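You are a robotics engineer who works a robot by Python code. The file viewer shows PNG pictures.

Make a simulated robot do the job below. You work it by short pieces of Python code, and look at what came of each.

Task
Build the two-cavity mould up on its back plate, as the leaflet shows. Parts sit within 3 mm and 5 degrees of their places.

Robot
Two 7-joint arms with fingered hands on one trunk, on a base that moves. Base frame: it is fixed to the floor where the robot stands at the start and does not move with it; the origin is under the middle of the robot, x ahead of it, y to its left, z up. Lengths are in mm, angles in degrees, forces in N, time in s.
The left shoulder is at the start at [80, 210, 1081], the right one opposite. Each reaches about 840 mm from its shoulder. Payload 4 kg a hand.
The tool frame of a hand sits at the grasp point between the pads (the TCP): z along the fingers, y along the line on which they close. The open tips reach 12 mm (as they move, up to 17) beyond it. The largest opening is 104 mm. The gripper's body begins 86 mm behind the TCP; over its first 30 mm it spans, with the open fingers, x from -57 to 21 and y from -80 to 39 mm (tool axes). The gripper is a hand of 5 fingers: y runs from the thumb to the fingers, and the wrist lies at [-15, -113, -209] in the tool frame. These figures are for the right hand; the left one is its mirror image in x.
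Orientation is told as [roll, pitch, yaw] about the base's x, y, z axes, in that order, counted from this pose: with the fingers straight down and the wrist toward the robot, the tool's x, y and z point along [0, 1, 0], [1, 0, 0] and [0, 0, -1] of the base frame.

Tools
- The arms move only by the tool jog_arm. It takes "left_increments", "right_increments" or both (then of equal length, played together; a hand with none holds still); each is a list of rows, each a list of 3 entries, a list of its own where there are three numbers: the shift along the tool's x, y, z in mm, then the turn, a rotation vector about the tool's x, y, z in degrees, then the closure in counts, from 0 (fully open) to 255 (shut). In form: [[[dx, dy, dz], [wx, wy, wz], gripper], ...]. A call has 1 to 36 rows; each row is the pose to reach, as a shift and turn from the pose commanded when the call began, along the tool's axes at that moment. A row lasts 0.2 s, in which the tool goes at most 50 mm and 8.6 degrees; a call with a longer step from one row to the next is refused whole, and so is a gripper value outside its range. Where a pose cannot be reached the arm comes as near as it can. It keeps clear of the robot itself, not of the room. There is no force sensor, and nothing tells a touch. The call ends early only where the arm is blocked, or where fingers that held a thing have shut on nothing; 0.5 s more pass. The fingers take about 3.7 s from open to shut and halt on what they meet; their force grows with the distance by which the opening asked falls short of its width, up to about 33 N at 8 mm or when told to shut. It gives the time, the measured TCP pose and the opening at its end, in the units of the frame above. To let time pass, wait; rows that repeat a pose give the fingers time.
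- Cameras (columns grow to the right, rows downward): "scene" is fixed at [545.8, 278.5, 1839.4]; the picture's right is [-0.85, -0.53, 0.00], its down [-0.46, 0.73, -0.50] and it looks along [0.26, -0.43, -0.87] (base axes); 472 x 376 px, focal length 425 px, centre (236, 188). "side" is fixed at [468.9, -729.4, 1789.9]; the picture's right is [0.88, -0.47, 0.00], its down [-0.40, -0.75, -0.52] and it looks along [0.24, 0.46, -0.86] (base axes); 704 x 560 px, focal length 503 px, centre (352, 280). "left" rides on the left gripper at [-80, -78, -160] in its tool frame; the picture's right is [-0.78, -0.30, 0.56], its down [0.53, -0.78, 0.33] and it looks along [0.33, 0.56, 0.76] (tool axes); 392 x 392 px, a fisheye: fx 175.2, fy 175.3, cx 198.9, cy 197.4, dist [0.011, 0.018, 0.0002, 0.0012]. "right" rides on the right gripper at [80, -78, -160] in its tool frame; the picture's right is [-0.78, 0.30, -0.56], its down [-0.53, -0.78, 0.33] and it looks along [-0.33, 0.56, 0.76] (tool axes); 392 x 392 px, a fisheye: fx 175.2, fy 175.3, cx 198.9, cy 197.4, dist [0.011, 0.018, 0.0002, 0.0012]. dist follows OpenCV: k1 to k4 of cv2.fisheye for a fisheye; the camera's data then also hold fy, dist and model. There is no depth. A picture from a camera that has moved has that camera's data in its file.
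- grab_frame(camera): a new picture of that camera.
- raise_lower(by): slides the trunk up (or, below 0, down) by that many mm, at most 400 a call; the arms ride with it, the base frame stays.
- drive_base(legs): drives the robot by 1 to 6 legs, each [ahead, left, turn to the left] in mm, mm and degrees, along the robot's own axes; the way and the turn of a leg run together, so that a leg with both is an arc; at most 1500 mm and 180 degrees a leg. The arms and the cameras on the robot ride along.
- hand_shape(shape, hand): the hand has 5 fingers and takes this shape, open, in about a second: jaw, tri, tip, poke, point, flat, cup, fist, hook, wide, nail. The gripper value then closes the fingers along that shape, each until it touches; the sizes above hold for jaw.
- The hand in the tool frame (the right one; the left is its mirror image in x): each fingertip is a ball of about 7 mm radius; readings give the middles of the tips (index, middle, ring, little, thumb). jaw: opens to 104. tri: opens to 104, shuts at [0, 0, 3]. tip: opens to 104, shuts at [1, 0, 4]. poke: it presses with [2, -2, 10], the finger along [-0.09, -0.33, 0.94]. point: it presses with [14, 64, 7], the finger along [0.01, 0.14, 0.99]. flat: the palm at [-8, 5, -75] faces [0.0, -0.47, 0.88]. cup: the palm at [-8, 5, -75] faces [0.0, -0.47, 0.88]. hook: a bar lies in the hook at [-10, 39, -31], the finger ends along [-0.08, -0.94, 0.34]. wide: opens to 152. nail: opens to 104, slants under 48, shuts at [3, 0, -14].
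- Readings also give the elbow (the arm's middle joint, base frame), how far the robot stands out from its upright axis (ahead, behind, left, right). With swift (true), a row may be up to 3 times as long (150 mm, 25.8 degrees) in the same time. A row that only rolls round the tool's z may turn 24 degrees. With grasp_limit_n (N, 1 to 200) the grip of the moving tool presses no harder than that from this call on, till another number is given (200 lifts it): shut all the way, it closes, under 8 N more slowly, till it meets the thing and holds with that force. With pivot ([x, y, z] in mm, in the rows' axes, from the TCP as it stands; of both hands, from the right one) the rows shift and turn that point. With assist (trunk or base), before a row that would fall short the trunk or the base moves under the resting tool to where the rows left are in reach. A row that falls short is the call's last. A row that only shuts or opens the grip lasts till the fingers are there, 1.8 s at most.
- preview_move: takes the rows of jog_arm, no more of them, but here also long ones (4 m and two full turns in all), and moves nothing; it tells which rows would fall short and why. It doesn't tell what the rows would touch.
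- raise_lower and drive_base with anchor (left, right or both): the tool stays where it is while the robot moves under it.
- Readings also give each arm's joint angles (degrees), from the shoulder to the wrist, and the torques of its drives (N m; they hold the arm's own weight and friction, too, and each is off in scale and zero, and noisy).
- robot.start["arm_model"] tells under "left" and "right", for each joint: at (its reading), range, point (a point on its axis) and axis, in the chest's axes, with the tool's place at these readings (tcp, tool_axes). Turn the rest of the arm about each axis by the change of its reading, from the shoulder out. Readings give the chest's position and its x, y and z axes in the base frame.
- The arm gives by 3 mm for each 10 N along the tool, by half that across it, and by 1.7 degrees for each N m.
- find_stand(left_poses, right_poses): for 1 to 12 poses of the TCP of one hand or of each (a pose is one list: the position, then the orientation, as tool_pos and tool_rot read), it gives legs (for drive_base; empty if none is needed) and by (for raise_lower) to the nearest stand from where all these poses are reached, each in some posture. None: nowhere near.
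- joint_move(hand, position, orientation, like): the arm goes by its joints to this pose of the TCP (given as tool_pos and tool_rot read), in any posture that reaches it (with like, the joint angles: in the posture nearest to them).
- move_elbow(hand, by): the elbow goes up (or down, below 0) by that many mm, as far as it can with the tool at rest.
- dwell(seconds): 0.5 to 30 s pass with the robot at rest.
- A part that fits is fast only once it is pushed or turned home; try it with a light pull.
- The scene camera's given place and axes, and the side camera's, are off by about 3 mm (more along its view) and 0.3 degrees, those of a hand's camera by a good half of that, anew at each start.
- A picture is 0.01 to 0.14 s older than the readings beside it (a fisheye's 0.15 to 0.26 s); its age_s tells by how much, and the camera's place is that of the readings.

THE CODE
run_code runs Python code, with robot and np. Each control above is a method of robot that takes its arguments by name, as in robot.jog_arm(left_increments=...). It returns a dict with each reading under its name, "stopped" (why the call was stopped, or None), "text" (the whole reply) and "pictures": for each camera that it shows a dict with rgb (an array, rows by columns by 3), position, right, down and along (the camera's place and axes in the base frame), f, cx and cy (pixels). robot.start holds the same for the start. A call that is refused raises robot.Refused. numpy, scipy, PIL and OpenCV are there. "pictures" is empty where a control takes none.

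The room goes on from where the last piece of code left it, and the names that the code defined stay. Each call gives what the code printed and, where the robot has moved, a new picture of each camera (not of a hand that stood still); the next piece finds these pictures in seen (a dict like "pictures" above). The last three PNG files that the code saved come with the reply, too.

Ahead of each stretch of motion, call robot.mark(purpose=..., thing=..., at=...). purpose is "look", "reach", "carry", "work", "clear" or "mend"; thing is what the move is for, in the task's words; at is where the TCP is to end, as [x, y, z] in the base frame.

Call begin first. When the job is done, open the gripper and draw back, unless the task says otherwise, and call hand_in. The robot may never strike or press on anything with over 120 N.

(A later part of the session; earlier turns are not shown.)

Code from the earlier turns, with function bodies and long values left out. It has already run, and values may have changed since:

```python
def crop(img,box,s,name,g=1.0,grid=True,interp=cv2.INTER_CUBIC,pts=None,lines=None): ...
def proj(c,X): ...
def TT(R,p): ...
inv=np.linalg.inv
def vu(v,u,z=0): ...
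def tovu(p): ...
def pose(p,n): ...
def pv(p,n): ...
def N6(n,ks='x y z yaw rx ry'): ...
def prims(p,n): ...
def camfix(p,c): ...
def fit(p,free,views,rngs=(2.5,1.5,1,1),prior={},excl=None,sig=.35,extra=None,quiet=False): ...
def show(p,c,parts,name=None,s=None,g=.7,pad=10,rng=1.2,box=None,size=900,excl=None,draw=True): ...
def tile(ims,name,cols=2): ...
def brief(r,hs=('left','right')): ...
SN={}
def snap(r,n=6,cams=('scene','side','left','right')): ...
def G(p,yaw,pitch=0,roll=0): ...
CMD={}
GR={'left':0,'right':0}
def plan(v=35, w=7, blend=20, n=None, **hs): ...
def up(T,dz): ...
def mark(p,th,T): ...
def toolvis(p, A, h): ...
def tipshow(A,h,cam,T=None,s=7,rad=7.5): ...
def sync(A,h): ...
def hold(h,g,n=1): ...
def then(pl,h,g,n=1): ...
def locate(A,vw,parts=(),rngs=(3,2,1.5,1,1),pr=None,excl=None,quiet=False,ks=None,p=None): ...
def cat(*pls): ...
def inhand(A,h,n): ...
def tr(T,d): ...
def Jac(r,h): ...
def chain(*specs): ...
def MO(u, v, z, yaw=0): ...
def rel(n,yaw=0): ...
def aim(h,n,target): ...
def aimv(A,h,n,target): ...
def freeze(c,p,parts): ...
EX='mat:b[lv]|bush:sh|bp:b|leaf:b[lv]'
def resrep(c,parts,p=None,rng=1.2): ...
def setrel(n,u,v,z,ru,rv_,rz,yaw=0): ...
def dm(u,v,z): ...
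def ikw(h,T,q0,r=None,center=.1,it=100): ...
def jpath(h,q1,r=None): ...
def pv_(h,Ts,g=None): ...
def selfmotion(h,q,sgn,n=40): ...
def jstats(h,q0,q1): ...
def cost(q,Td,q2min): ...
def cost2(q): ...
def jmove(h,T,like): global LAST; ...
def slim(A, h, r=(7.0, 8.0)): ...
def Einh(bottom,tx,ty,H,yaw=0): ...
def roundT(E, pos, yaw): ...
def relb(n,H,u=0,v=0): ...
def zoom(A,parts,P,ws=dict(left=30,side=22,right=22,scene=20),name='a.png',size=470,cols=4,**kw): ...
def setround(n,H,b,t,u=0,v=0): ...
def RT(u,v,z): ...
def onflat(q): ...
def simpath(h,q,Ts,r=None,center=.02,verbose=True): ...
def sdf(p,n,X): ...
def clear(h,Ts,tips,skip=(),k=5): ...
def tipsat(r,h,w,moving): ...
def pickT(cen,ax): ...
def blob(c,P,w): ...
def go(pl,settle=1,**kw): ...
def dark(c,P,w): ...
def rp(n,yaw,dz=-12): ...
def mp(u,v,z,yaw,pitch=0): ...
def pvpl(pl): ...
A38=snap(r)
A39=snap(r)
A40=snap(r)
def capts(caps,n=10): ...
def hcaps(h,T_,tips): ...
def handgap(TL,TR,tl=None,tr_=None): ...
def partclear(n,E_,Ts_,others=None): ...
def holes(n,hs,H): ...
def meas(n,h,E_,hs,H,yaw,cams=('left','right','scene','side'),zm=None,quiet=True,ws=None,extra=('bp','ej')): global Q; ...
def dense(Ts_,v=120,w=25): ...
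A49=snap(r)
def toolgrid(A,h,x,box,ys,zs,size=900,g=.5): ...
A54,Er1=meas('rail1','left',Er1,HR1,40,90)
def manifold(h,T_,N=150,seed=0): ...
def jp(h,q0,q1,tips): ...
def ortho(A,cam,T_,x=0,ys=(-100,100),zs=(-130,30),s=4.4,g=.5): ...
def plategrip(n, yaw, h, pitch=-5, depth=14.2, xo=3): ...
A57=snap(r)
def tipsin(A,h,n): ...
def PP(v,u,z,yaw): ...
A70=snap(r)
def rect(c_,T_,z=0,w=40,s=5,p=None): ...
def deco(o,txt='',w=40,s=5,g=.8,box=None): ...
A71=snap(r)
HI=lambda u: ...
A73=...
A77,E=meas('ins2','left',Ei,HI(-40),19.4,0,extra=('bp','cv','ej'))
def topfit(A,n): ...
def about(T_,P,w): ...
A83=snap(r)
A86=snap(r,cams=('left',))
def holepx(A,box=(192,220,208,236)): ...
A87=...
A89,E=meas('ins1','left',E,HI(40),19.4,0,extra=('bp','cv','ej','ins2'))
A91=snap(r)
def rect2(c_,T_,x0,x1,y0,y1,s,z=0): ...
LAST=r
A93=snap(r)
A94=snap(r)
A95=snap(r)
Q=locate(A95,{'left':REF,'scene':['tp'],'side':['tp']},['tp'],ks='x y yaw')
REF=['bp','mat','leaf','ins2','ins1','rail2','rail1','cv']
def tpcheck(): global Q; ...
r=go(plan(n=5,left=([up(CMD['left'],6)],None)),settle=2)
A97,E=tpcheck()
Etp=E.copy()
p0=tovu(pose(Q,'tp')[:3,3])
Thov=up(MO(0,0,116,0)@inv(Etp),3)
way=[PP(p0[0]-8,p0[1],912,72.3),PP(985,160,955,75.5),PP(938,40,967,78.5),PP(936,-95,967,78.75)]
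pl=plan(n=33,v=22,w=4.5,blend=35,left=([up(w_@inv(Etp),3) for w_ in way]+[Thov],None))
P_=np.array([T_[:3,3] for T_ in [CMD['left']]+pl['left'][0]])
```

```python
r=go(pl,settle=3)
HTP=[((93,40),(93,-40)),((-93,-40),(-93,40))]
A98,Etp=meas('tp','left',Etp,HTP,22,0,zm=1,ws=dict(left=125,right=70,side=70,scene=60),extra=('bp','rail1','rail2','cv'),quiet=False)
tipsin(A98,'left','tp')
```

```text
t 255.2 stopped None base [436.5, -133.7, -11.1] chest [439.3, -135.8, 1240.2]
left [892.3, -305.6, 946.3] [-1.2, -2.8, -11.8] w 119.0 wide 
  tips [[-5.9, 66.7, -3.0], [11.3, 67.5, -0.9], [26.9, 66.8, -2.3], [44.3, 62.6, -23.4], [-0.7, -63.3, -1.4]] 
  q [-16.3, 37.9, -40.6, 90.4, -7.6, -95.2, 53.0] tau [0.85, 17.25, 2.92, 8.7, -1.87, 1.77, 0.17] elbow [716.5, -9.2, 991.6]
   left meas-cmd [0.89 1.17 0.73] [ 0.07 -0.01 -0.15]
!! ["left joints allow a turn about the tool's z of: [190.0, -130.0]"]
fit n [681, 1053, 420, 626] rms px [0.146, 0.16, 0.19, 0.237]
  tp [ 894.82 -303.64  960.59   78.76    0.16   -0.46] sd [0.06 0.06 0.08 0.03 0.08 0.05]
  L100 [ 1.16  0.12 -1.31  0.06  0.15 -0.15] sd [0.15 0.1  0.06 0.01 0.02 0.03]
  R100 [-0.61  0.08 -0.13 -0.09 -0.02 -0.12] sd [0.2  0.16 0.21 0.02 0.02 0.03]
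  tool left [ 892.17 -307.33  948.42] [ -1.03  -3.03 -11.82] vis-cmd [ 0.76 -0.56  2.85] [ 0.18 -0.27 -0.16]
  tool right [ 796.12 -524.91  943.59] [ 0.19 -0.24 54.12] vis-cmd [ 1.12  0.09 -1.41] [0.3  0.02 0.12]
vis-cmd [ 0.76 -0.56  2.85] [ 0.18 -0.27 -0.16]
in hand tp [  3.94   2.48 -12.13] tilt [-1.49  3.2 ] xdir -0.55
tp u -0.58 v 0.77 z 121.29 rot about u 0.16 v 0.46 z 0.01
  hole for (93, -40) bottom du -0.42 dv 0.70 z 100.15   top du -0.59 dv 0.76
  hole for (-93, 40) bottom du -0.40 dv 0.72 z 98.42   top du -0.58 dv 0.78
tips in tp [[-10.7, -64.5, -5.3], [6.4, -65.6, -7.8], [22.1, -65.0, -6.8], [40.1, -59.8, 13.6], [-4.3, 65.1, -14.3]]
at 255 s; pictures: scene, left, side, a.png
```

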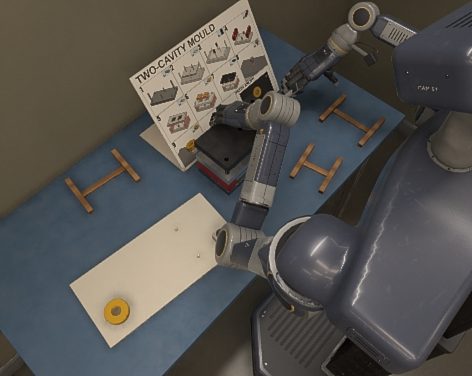

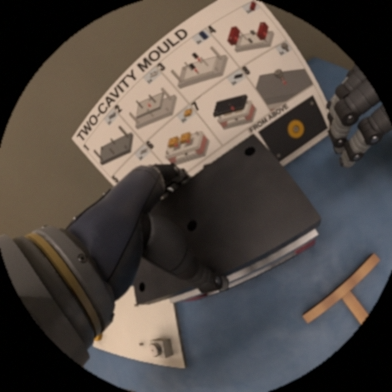

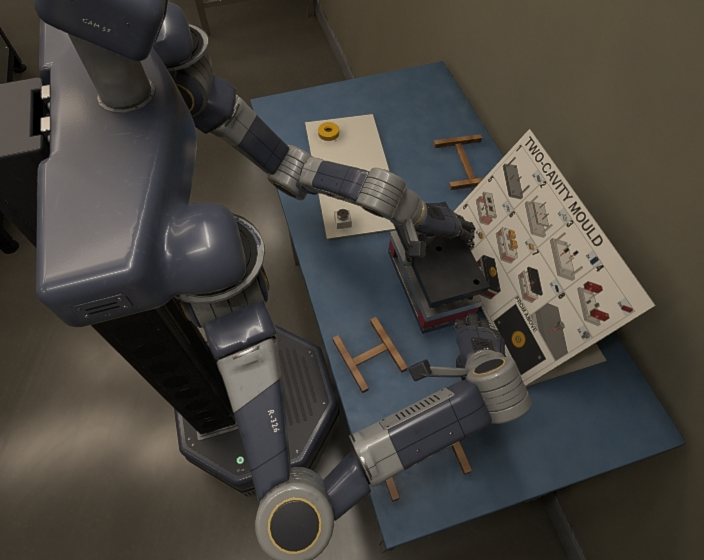

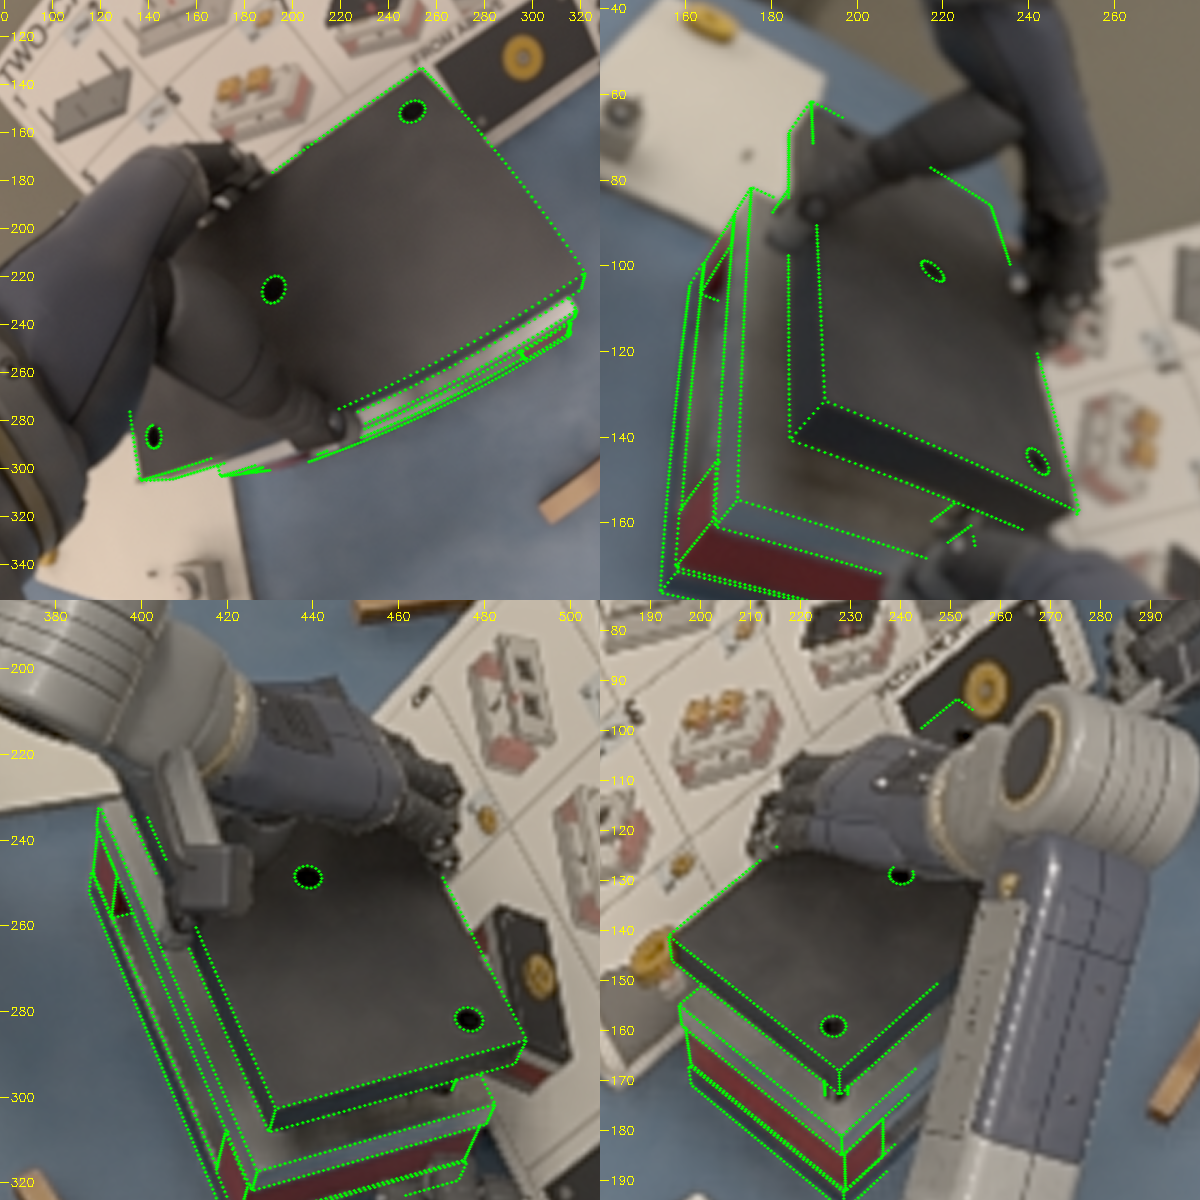

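```python
T1=aimv(A98,'left','tp',MO(-.15,.25,103.5,0))
r=go(plan(n=6,left=([T1],None)),settle=1)
A99,Etp=meas('tp','left',Etp,HTP,22,0,extra=('bp','rail1','rail2','cv'))
tipsin(A99,'left','tp')
```

```text
t 256.8 stopped None base [436.5, -133.7, -11.1] chest [439.3, -135.8, 1240.2]
left [891.4, -304.7, 928.3] [-1.4, -3.0, -11.8] w 119.0 wide 
  tips [[-5.9, 66.7, -3.0], [11.3, 67.5, -0.9], [26.9, 66.8, -2.3], [44.3, 62.6, -23.4], [-0.7, -63.3, -1.4]] 
  q [-15.5, 35.2, -41.3, 89.8, -9.0, -92.0, 53.7] tau [0.73, 16.9, 2.84, 9.05, -1.8, 1.77, 0.12] elbow [704.3, -3.1, 986.9]
   left meas-cmd [0.41 1.65 0.48] [ 0.32 -0.1  -0.15]
!! ["left joints allow a turn about the tool's z of: [190.0, -50.0]"]
vis-cmd [0.28 0.28 1.13] [ 0.32 -0.2  -0.16]
in hand tp [  3.97   2.56 -12.11] tilt [-1.54  3.27] xdir -0.54
tp u 0.58 v -0.29 z 101.78 rot about u 0.17 v 0.17 z -0.02
  hole for (93, -40) bottom du 0.66 dv -0.33 z 80.17   top du 0.59 dv -0.26
  hole for (-93, 40) bottom du 0.64 dv -0.38 z 79.38   top du 0.57 dv -0.32
tips in tp [[-10.7, -64.4, -5.2], [6.4, -65.6, -7.7], [22.0, -64.9, -6.7], [40.1, -59.7, 13.6], [-4.3, 65.2, -14.3]]
at 257 s; pictures: scene, left, side
```

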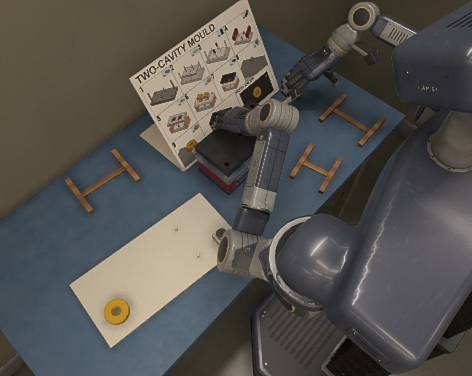

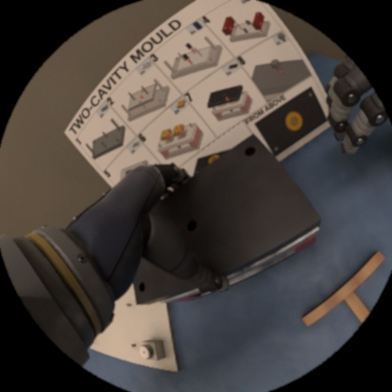

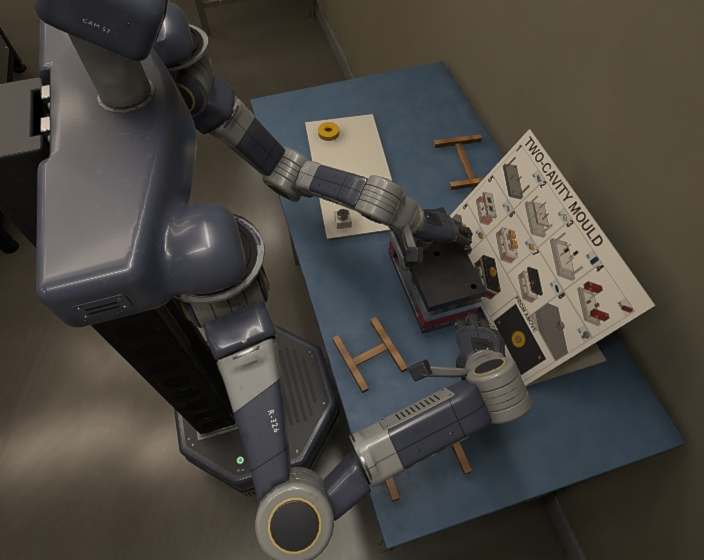

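```python
T1=aimv(A99,'left','tp',MO(0,.1,100.5,0)); T2=aimv(A99,'left','tp',MO(-.05,.15,94,0))
r=go(plan(n=6,blend=0,left=([T1,T2],None)),settle=1)
A100,Etp=meas('tp','left',Etp,HTP,22,0,extra=('bp','rail1','rail2','cv'))
tipsin(A100,'left','tp')
```

```text
t 258.3 stopped None base [436.5, -133.7, -11.1] chest [439.1, -135.8, 1240.2]
left [892.8, -304.9, 920.7] [-1.8, -3.1, -11.8] w 119.0 wide 
  tips [[-5.9, 66.7, -3.0], [11.3, 67.5, -0.9], [26.9, 66.8, -2.3], [44.3, 62.6, -23.4], [-0.7, -63.3, -1.4]] 
  q [-15.3, 34.2, -41.5, 89.3, -9.5, -90.4, 54.1] tau [1.21, 16.89, 3.03, 9.07, -1.92, 1.58, 0.09] elbow [701.8, -0.0, 983.0]
   left meas-cmd [1.47 2.2  0.66] [ 0.11  0.01 -0.19]
!! ["left joints allow a turn about the tool's z of: [190.0, -130.0]"]
vis-cmd [0.63 0.63 0.81] [ 0.16 -0.17 -0.15]
in hand tp [  3.91   2.57 -12.07] tilt [-1.57  3.3 ] xdir -0.55
tp u 0.34 v 0.44 z 93.63 rot about u 0.03 v -0.14 z 0.02
  hole for (93, -40) bottom du 0.27 dv 0.40 z 71.43   top du 0.32 dv 0.41
  hole for (-93, 40) bottom du 0.30 dv 0.47 z 71.83   top du 0.35 dv 0.48
tips in tp [[-10.7, -64.4, -5.1], [6.5, -65.5, -7.6], [22.1, -64.9, -6.7], [40.1, -59.7, 13.6], [-4.3, 65.2, -14.3]]
at 258 s; pictures: scene, left, side
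```

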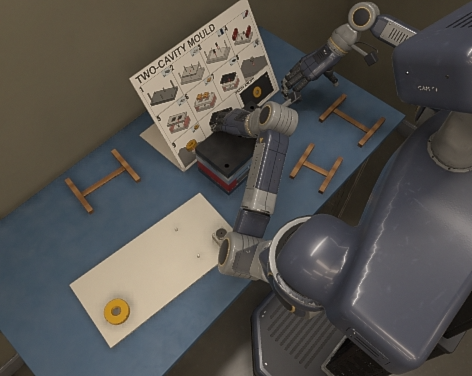

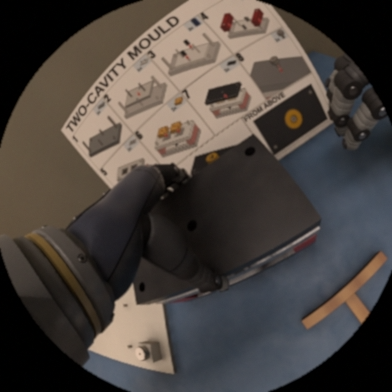

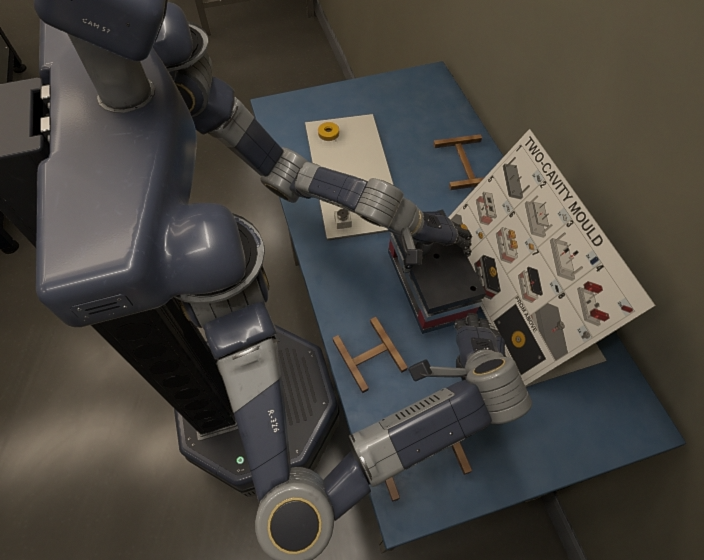

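```python
T1=aimv(A100,'left','tp',MO(-.2,.25,92,0)); T2=aimv(A100,'left','tp',MO(-.25,.25,78.8,0))
r=go(plan(n=8,blend=0,left=([T1,T2],None)),settle=1)
A101,Etp=meas('tp','left',Etp,HTP,22,0,extra=('bp','rail1','rail2','cv'),zm=1,ws=dict(left=125,right=70,side=70,scene=60))
tipsin(A101,'left','tp')
```

```text
t 260.2 stopped None base [436.5, -133.7, -11.1] chest [438.9, -135.3, 1240.4]
left [891.4, -307.6, 908.4] [-1.9, -3.1, -11.6] w 118.9 wide 
  tips [[-5.9, 66.7, -3.0], [11.3, 67.5, -0.9], [26.9, 66.8, -2.3], [44.3, 62.6, -23.4], [-0.7, -63.3, -1.4]] 
  q [-15.3, 33.0, -41.7, 88.2, -10.3, -88.5, 54.8] tau [-0.56, 13.81, 1.9, 7.04, -0.75, 1.02, 0.02] elbow [695.4, -0.6, 980.9]
   left meas-cmd [0.36 0.01 3.2 ] [-0.12  0.09  0.03]
!! ["left joints allow a turn about the tool's z of: [180.0, -130.0]"]
vis-cmd [0.25 0.17 3.98] [-0.   -0.09 -0.08]
in hand tp [  3.99   2.56 -12.41] tilt [-1.72  3.35] xdir -0.51
tp u -0.65 v -0.05 z 82.29 rot about u 0.10 v -0.02 z 0.05
  hole for (93, -40) bottom du -0.69 dv -0.17 z 60.32   top du -0.68 dv -0.13
  hole for (-93, 40) bottom du -0.63 dv -0.02 z 60.25   top du -0.62 dv 0.02
tips in tp [[-10.7, -64.5, -5.3], [6.4, -65.6, -7.9], [22.0, -65.0, -7.0], [40.1, -59.7, 13.3], [-4.4, 65.2, -14.7]]
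at 260 s; pictures: scene, left, side, a.png
```

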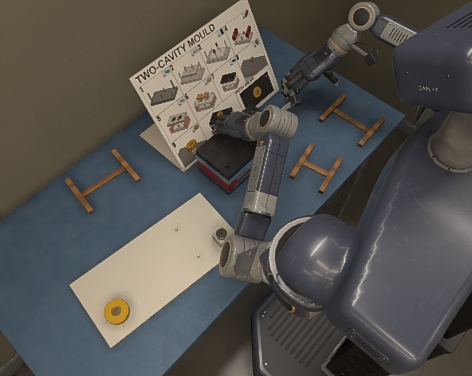

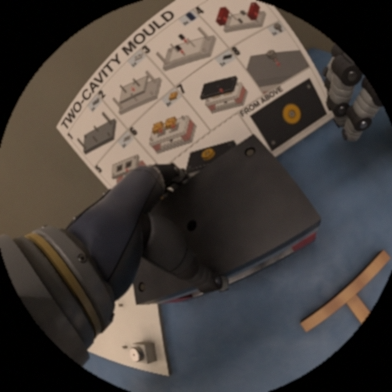

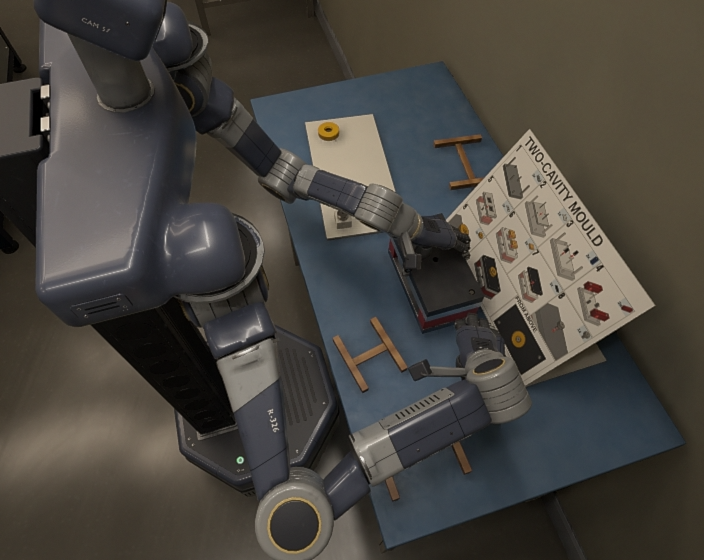

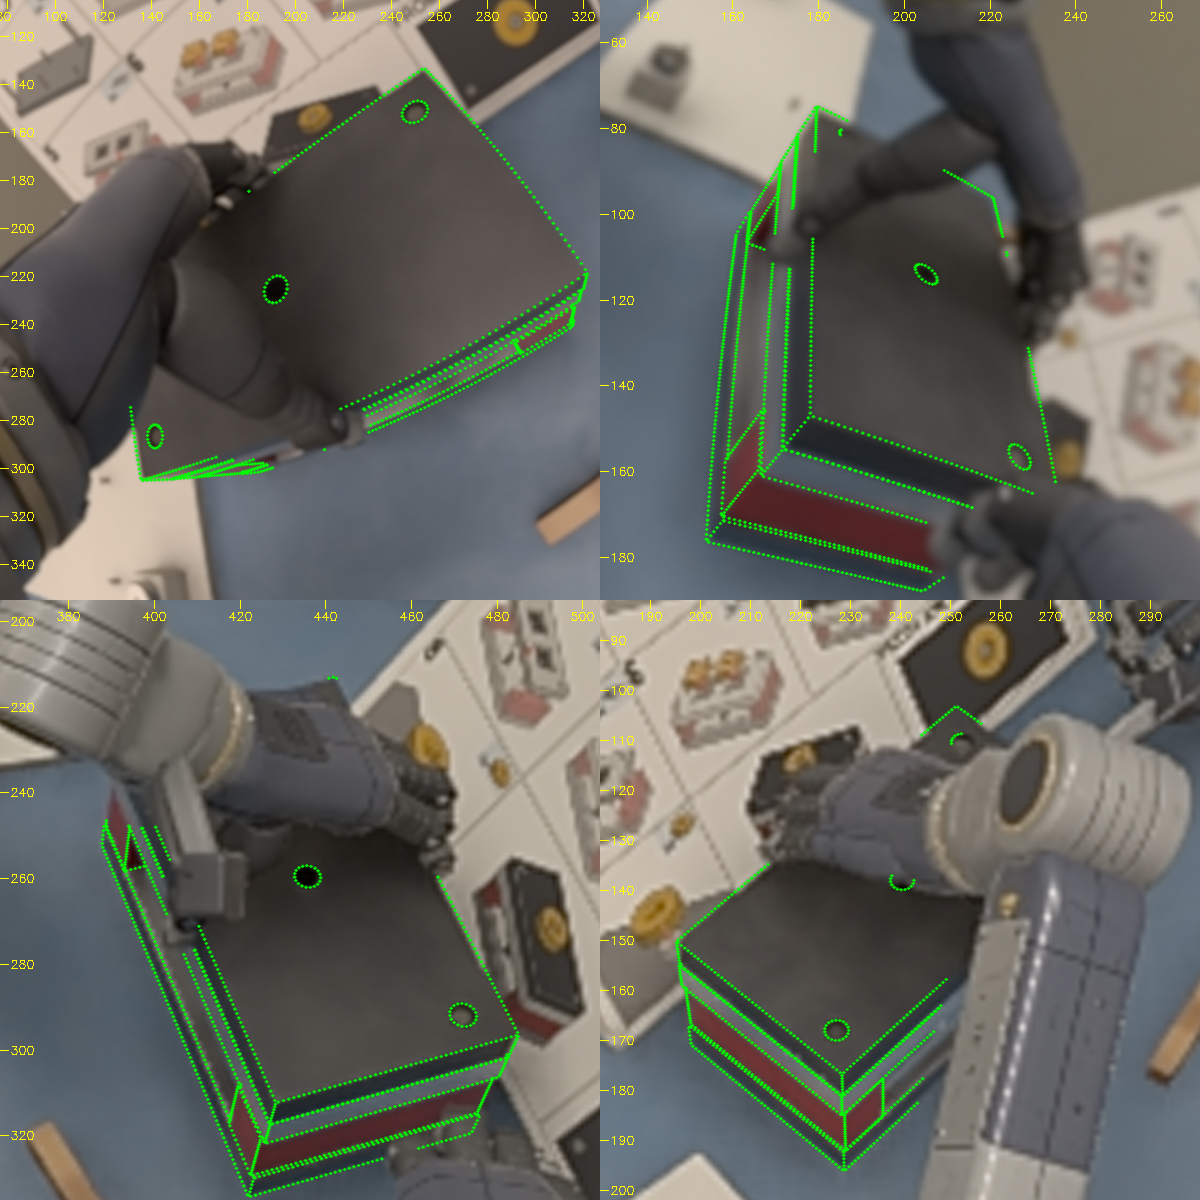

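```python
print(prims(Q,'bush'),pv(Q,'bush'),prims(Q,'blk'),pv(Q,'blk'),prims(Q,'ring'),pv(Q,'ring'))
def around(c_,P_,rad,parts=None,size=460,g=.7,p=None):
    p=p or Q; cc=camfix(p,c_); m_=proj(cc,P_); w_=np.abs(proj(cc,P_+rad*np.r_[np.eye(3),-np.eye(3)])-m_).max()+2; b_=np.r_[m_-w_,m_+w_].astype(int); b_[2:]=b_[:2]+int(2*w_)
    return show(p,c_,parts,size=size,excl=EX,rng=0,box=b_,g=g) if parts else crop(c_['avg'],b_,size/(b_[2]-b_[0]),None,g)
P_=pose(Q,'bush')[:3,3]-[0,0,15]
vs=[(A71,'left'),(A40,'left'),(A54,'left'),(A89,'left'),(A101,'left'),(A77,'left'),(A83,'side'),(A83,'scene'),(A38,'left'),(A49,'right'),(SN[31],'left'),(SN[22],'left')]
tile([around(A[c_],P_,34) for A,c_ in vs],'a.png',4)
```

```text
[('cyl', 'c', 0, 0, np.float64(-10.735740731635975), 0, np.float64(14.062085712182645)), ('cyl', 'sh', 0, 0, np.float64(-30.735740731635975), np.float64(-10.735740731635975), 6)] [802.08 -63.9  864.1    0.     0.     0.  ] [('box', 'b', np.float64(35.73009846168383), np.float64(35.73009846168383), np.float64(-23.523817463060016), 0)] [802.13 -63.47 852.83  72.35   0.     0.  ] [('cyl', 'c', 0, 0, np.float64(-16.515552434497522), 0, np.float64(28.34441440705395)), ('hole', 'h', 0, 0, 0, np.float64(11.24244672744142))] [908.98 224.12 844.39   0.     0.     0.  ]
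at 260 s; pictures: a.png
```

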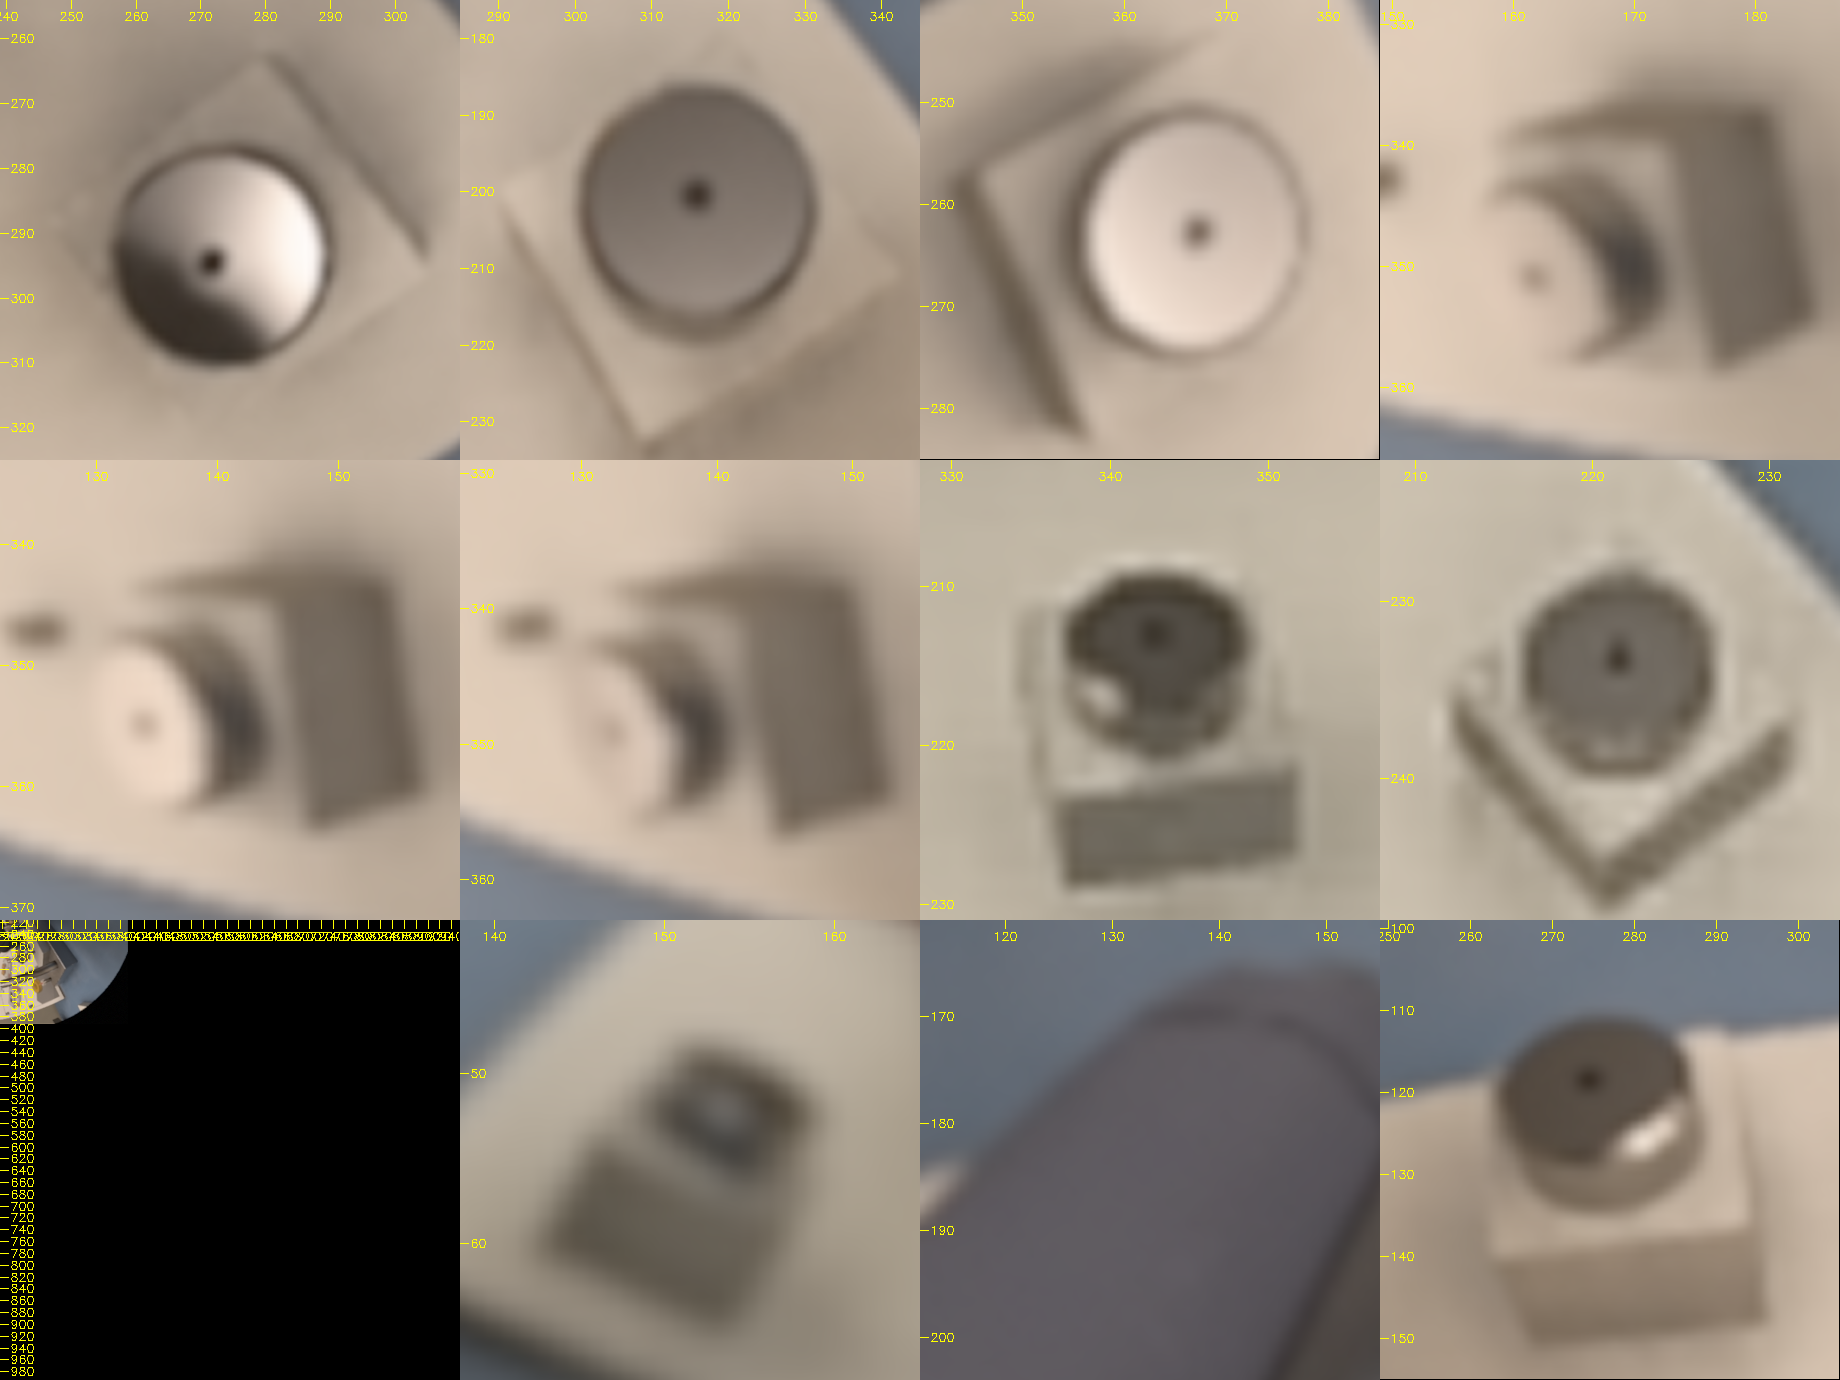

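```python
REF=['bp','mat','leaf','rail2','rail1','cv','tp']
def dot(c_,P_,rad=5,p=None):
    # centroid of the small dark bore, found on a rectified patch
    o=rect(c_,TT(np.eye(3),P_),0,w=8,s=5,p=p).sum(2); xs=np.arange(-8,8,.2)+.1; X,Y=np.meshgrid(xs,-xs); c0=np.zeros(2)
    for it in range(4):
        R_=np.hypot(X-c0[0],Y-c0[1]); m=(R_>rad-1)&(R_<rad+1); co=np.linalg.lstsq(np.c_[np.ones(m.sum()),X[m],Y[m]],o[m],rcond=None)[0]; d=1-o/(co[0]+co[1]*X+co[2]*Y)
        w_=np.maximum(0,d-.4*d[R_<rad].max())*(R_<rad); c0=np.array([(w_*X).sum(),(w_*Y).sum()])/w_.sum()
    return P_+np.r_[c0,0]
def dottri(cs,P_,ws=None):
    M=np.zeros((3,3)); b=np.zeros(3); L=[]
    for c_ in cs:
        cc=camfix(Q,c_); X=dot(c_,P_); d=X-cc['position']; n_=np.linalg.norm(d); d/=n_; W=(np.eye(3)-np.outer(d,d))/(.25**2+(.2*n_/cc['f'])**2); M+=W; b+=W@X; L.append((X,d))
    X0=np.linalg.solve(M,b); print('dot',X0,'res',[round(float(np.linalg.norm(np.cross(X-X0,d))),2) for X,d in L]); return X0
Pb=dottri([A71['left'],A40['left'],A54['left'],A89['left'],A101['left'],A83['side'],A83['scene'],SN[22]['left'],A70['left'],A39['left']],pose(Q,'bush')[:3,3])
Qt=fit({**Q,'bush.x':Pb[0],'bush.y':Pb[1],'bush.z':Pb[2]},N6('bush','x y z')+['bush_H','bush_r']+N6('blk','x y z yaw')+['blk_L','blk_H'],[(A[c_],['bush','blk']) for A,c_ in[(A71,'left'),(A40,'left'),(A54,'left'),(A89,'left'),(A83,'side'),(A83,'scene'),(SN[22],'left'),(A49,'right')]],excl=EX)
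print(pv(Qt,'bush'),Qt['bush_H'],Qt['bush_r'],pv(Qt,'blk'),Qt['blk_L'],Qt['blk_H'])
tile([around(A[c_],P_,34,['bush','blk'],p=Qt) for A,c_ in[(A71,'left'),(A89,'left'),(A83,'side'),(SN[22],'left')]]+[around(A[c_],pose(Q,'ring')[:3,3]-[0,0,8],38,['ring']) for A,c_ in[(A86,'left'),(A71,'left'),(A101,'side'),(A101,'scene')]],'a.png',4)
Tu=G(CMD['left'][:3,3]+[0,0,62],-12)
for yb,yr in((-107.65,-107),(-107.65,-70),(-107.65,-45)):
    seq=[Tu,G(vu(880,30,965),-55),rp('bush',yb,35),rp('bush',yb,3),rp('bush',yb,50),mp(0,0,125,yb),mp(0,0,96,yb),mp(0,0,130,yb),rp('ring',yr,40),rp('ring',yr,0),rp('ring',yr,60),mp(0,0,125,yr),mp(0,0,96,yr)]
    print(yb,yr,pv_('left',dense([CMD['left']]+seq)))
simpath('left',LAST['left_joint angles'],seq,center=0.005)
```

```text
dot [802.03 -63.39 865.71] res [0.15, 0.29, 0.36, 0.34, 0.21, 0.18, 0.18, 0.18, 0.16, 0.2]
fit n [92, 74, 91, 79, 96, 105, 99, 84] rms px [0.425, 0.292, 0.5, 0.268, 0.244, 0.186, 0.286, 0.284]
[802.04 -63.63 863.66   0.     0.     0.  ] 9.568678448013774 14.117518572240085 [801.91 -63.39 852.9   71.44   0.     0.  ] 35.90086454504951 23.521315865815325
-107.65 -107 every row is in reach
-107.65 -70 every row is in reach
-107.65 -45 every row is in reach
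    [ -18.   43.  -38.   88.   -4. -100.   51.] err 0.0 margin 15 elbow [ 719.  114. 1009.]
    [ 21.  22. -35. 115.  29. -97. -15.] err 0.0 margin 16 elbow [621. 208. 957.]
    [  40.   15.  -37.  107.   52. -115.  -75.] err 4.0 margin 0 elbow [574. 212. 947.]
    [  42.   11.  -39.  104.   48. -112.  -82.] err 0.3 margin 0 elbow [558. 201. 943.]
    [  42.   18.  -41.  108.   56. -115.  -71.] err 6.4 margin 0 elbow [583. 225. 951.]
    [  0.  54. -42.  69.  65. -88. -50.] err 0.4 margin 0 elbow [ 767.  176. 1052.]
    [  1.  51. -43.  68.  64. -85. -52.] err 0.0 margin 28 elbow [ 758.  178. 1041.]
    [  0.  55. -42.  70.  65. -88. -49.] err 0.0 margin 27 elbow [ 769.  177. 1055.]
    [ 74.  28. -29.  86.  51. -99. -67.] err 0.0 margin 13 elbow [560. 287. 968.]
    [ 74.  25. -30.  82.  49. -94. -72.] err 0.0 margin 16 elbow [555. 274. 962.]
    [  73.   30.  -28.   88.   52. -101.  -64.] err 0.0 margin 14 elbow [563. 295. 973.]
    [  0.  44. -50.  92.  22. -85.  23.] err 0.0 margin 14 elbow [ 734.  179. 1017.]
    [  1.  41. -52.  91.  20. -80.  23.] err 0.0 margin 31 elbow [ 720.  183. 1006.]
at 260 s; pictures: scene, side, a.png
```

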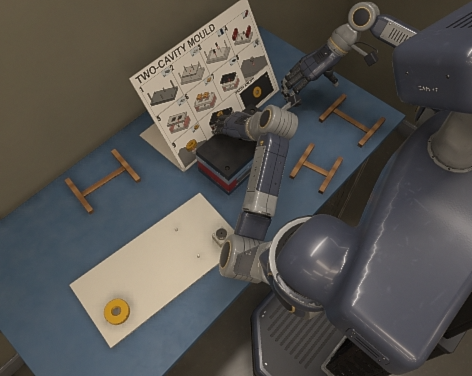

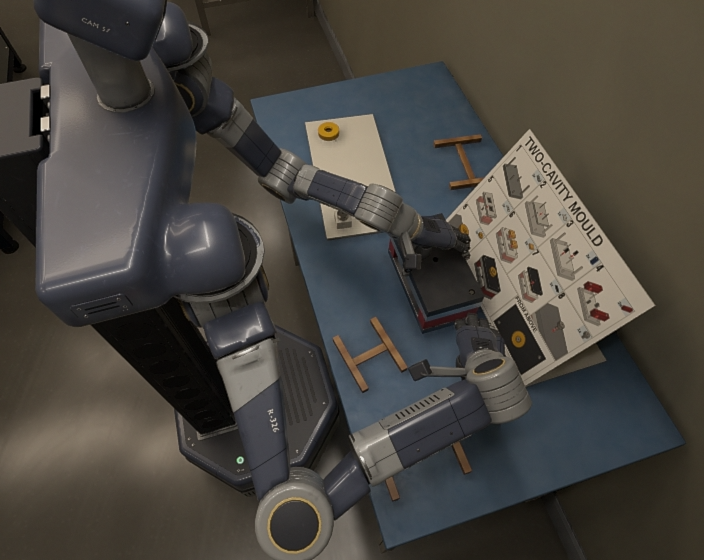

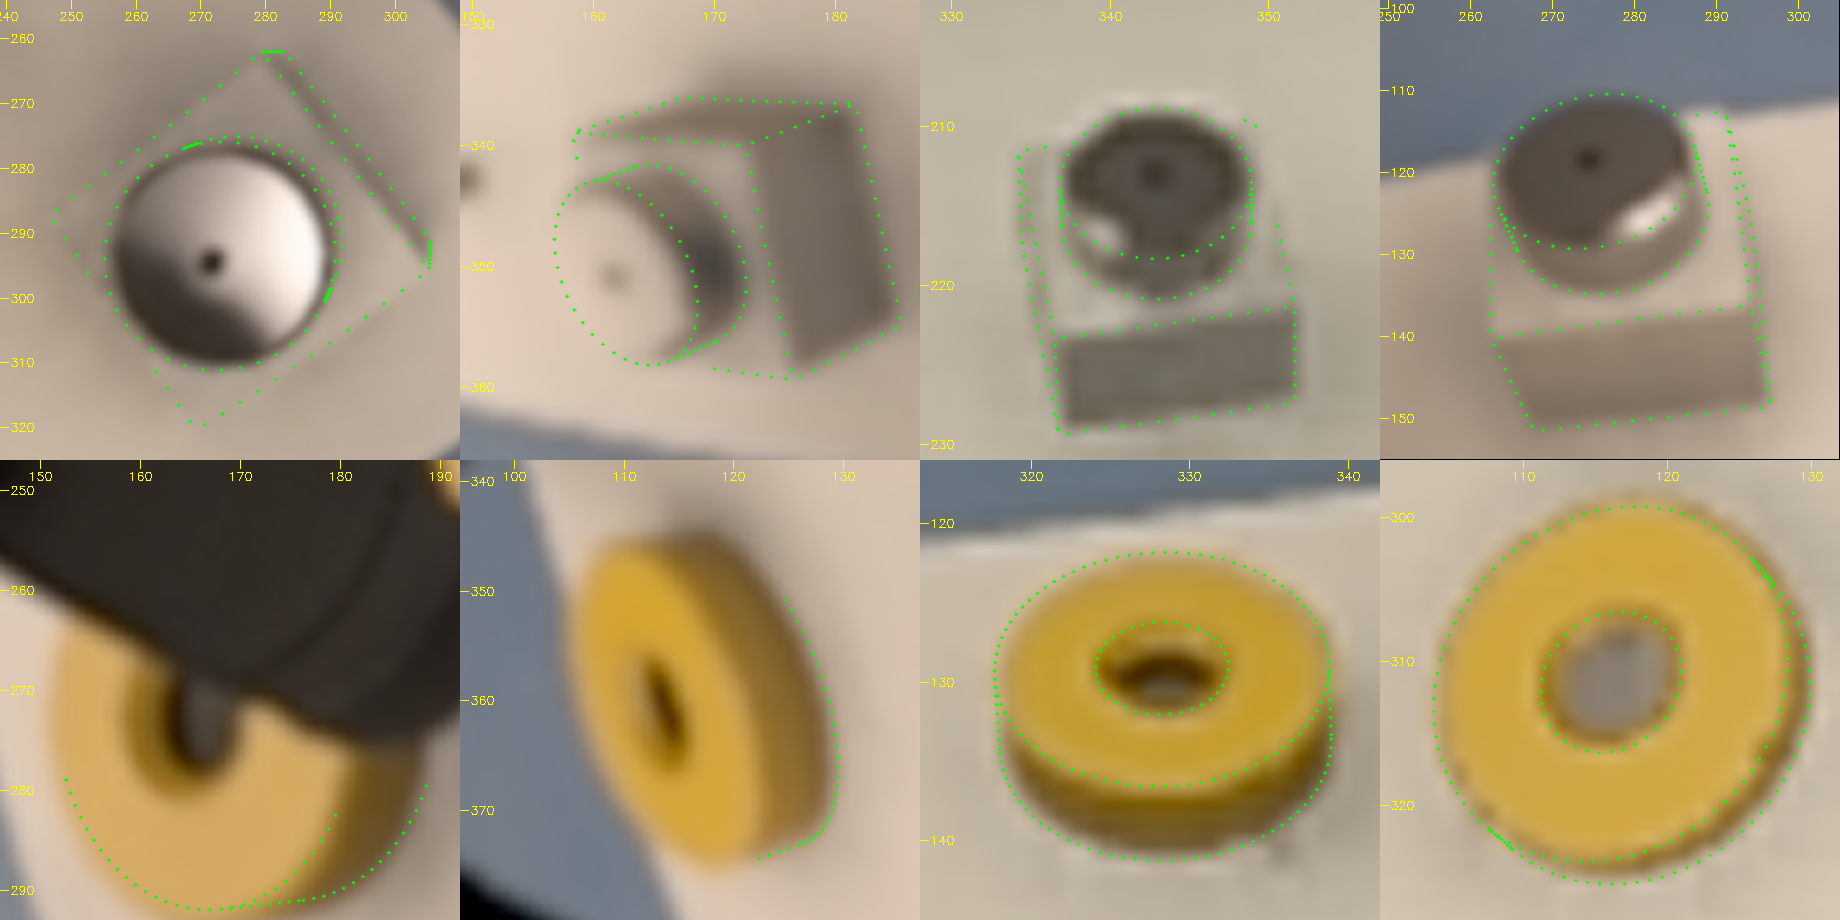

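```python
Q.update({'bush.x':802.03,'bush.y':-63.4,'bush.z':865.3,'bush_H':12.4,'bush_r':13.4,'blk.x':801.95,'blk.y':-63.4,'blk.z':852.9,'blk.yaw':71.9})
tile([tipshow(A,'left',c_,rad=7) for A,c_ in[(A87,'right'),(A91,'right'),(A73,'right'),(A57,'side'),(A71,'side'),(A70,'right')]],'a.png',3)
```

```text
at 260 s; pictures: a.png
```

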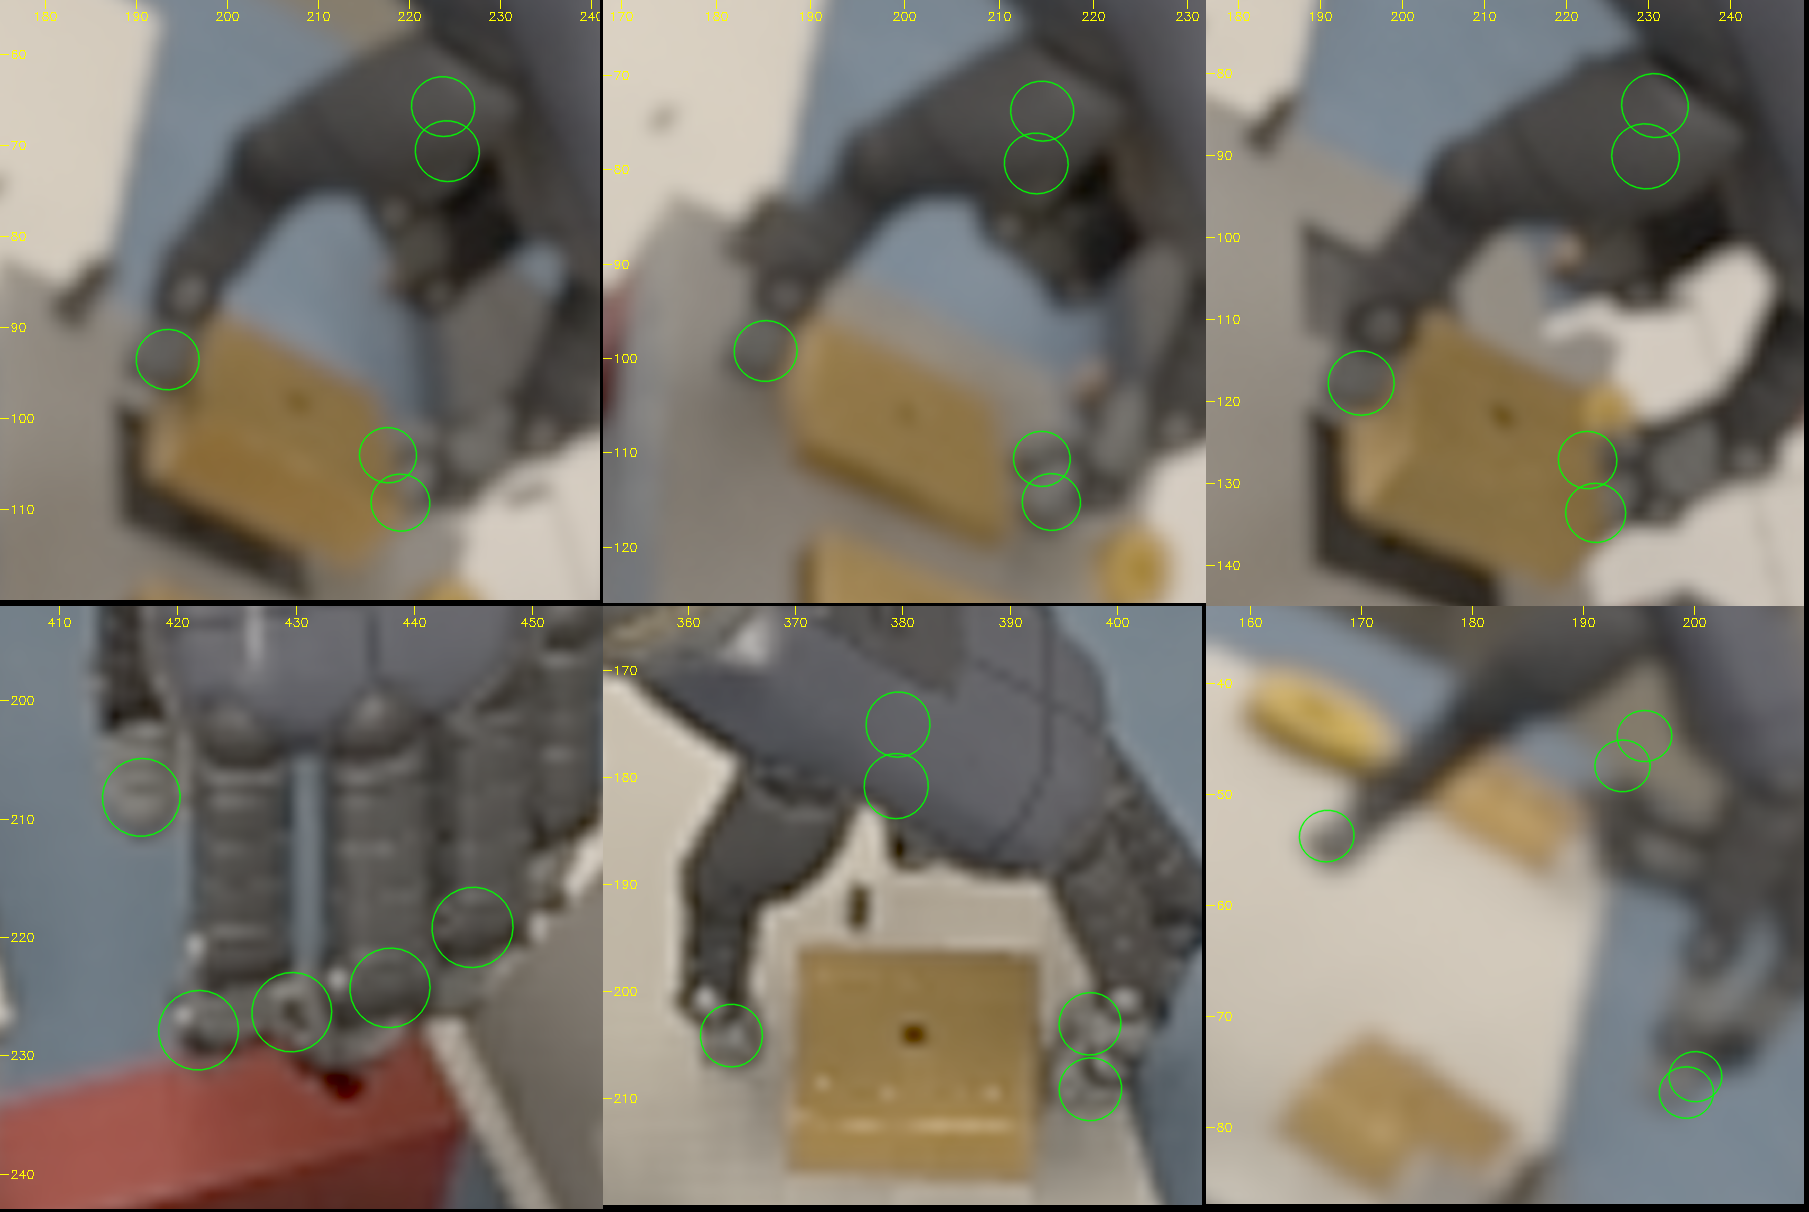

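```python
mark('clear','top plate',Tu)
r=go(hold('left',32,1),settle=0)
Tg=G([802.03,-63.4,864.8],-108,1.5)@TT(np.eye(3),[0,-1,0])
mark('reach','bush',Tg)
pl=plan(v=32,w=7,blend=20,left=([Tu,G(vu(880,30,975),-55),up(Tg,42)],[(0,32),(.3,32),(.8,80),(1,80)]))
print(len(pl['left'][0])); clear('left',pl['left'][0][2:],LAST['left_fingertips'])
r=go(pl,settle=0)
r=robot.hand_shape(shape='tri',hand='left'); LAST=r; GR['left']=0; brief(r,['left'])
A102=snap(r)
Q=locate(A102,{'left':REF+['blk','ring'],'right':REF,'scene':['tp','cv','rail1','rail2','bp'],'side':['tp','cv','rail1','rail2','bp']},['tp'],ks='x y z yaw rx ry',rngs=(5,3,2,1.5,1,1))
rel('tp'); E=inhand(A102,'left','bush'); print(dot(A102['left'],pose(Q,'bush')[:3,3]))
zoom(A102,['tp','cv','rail1','rail2','bp'],MO(0,0,50)[:3,3],ws=dict(left=70,right=60,side=60,scene=55),size=460,rng=0,cols=4)
```

```text
t 261.5 stopped None base [436.5, -133.7, -11.1] chest [438.5, -136.0, 1240.9]
left [891.7, -306.9, 906.2] [-1.8, -3.3, -11.8] w 134.3 wide 
  tips [[-5.7, 73.0, -6.3], [11.0, 74.0, -5.4], [27.0, 74.7, -9.0], [43.9, 69.2, -27.7], [-1.8, -74.7, -7.2]] 
  q [-15.3, 32.8, -41.8, 87.9, -10.5, -88.0, 54.9] tau [0.67, 10.74, 1.64, 5.22, -0.64, 0.53, 0.05] elbow [694.0, 2.0, 982.9]
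   left meas-cmd [0.66 0.71 1.  ] [-0.06 -0.13 -0.17]
!! ["left joints allow a turn about the tool's z of: [180.0, -130.0]"]
18
tp/ringD 17@11  tp/midD 18@10  tp/idxD 21@10  tp/litD 31@12  bp/midD 32@10
t 266.2 stopped None base [436.5, -133.7, -11.1] chest [438.1, -135.8, 1240.9]
left [805.3, -62.4, 906.8] [-0.1, 1.5, -107.9] w 104.9 wide 
  tips [[-6.2, 57.9, 3.5], [11.6, 59.0, 4.1], [27.5, 61.4, -1.0], [43.0, 56.5, -18.8], [-0.1, -60.1, 1.7]] 
  q [45.0, 18.0, -44.5, 108.1, 54.5, -115.0, -72.2] tau [0.43, 6.06, 0.94, 4.15, 0.74, 0.32, 0.01] elbow [612.5, 112.0, 952.5]
   left meas-cmd [ 2.96  0.05 -0.03] [0.03 0.1  0.1 ]
!! ["left joints allow a turn about the tool's z of: [160.0, -80.0]"]
t 267.1 stopped None base [436.5, -133.7, -11.1] chest [438.1, -135.7, 1240.9]
left [805.2, -62.4, 906.8] [-0.1, 1.5, -107.9] w 98.0 tri 
  tips [[-8.3, 56.2, 3.8], [9.2, 59.6, 3.6], [24.9, -7.6, -50.9], [37.1, -9.0, -57.0], [-0.5, -59.9, 1.6]] 
  q [45.0, 18.0, -44.5, 108.1, 54.5, -115.0, -72.2] tau [0.75, 5.85, 0.99, 4.4, 0.77, 0.25, 0.02] elbow [612.5, 112.0, 952.5]
fit n [654, 1154, 771, 799] rms px [0.128, 0.167, 0.204, 0.223]
  tp [ 893.93 -303.58  921.65   78.79    0.26    0.04] sd [0.05 0.05 0.08 0.04 0.08 0.04]
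  L104 [ 1.33 -0.18 -1.59  0.03 -0.07 -0.08] sd [0.17 0.19 0.21 0.02 0.04 0.03]
  R104 [ 0.02  0.2   0.58 -0.03  0.07 -0.05] sd [0.2  0.15 0.2  0.02 0.02 0.03]
  tool left [802.29 -60.91 907.28] [  -0.05    1.37 -107.88] vis-cmd [-0.05  1.54  0.45] [-0.11  0.09  0.12]
  tool right [ 796.02 -524.27  944.32] [ 0.18 -0.19 54.09] vis-cmd [ 1.02  0.73 -0.68] [0.26 0.03 0.09]
tp u -0.70 v -0.11 z 82.35 rot about u 0.26 v -0.04 z 0.04
in hand bush [ 0.55  3.45 41.91] tilt [-0.05 -1.37] xdir -17.88
[802.09 -63.56 865.3 ]
at 270 s; pictures: scene, left, side, a.png
```

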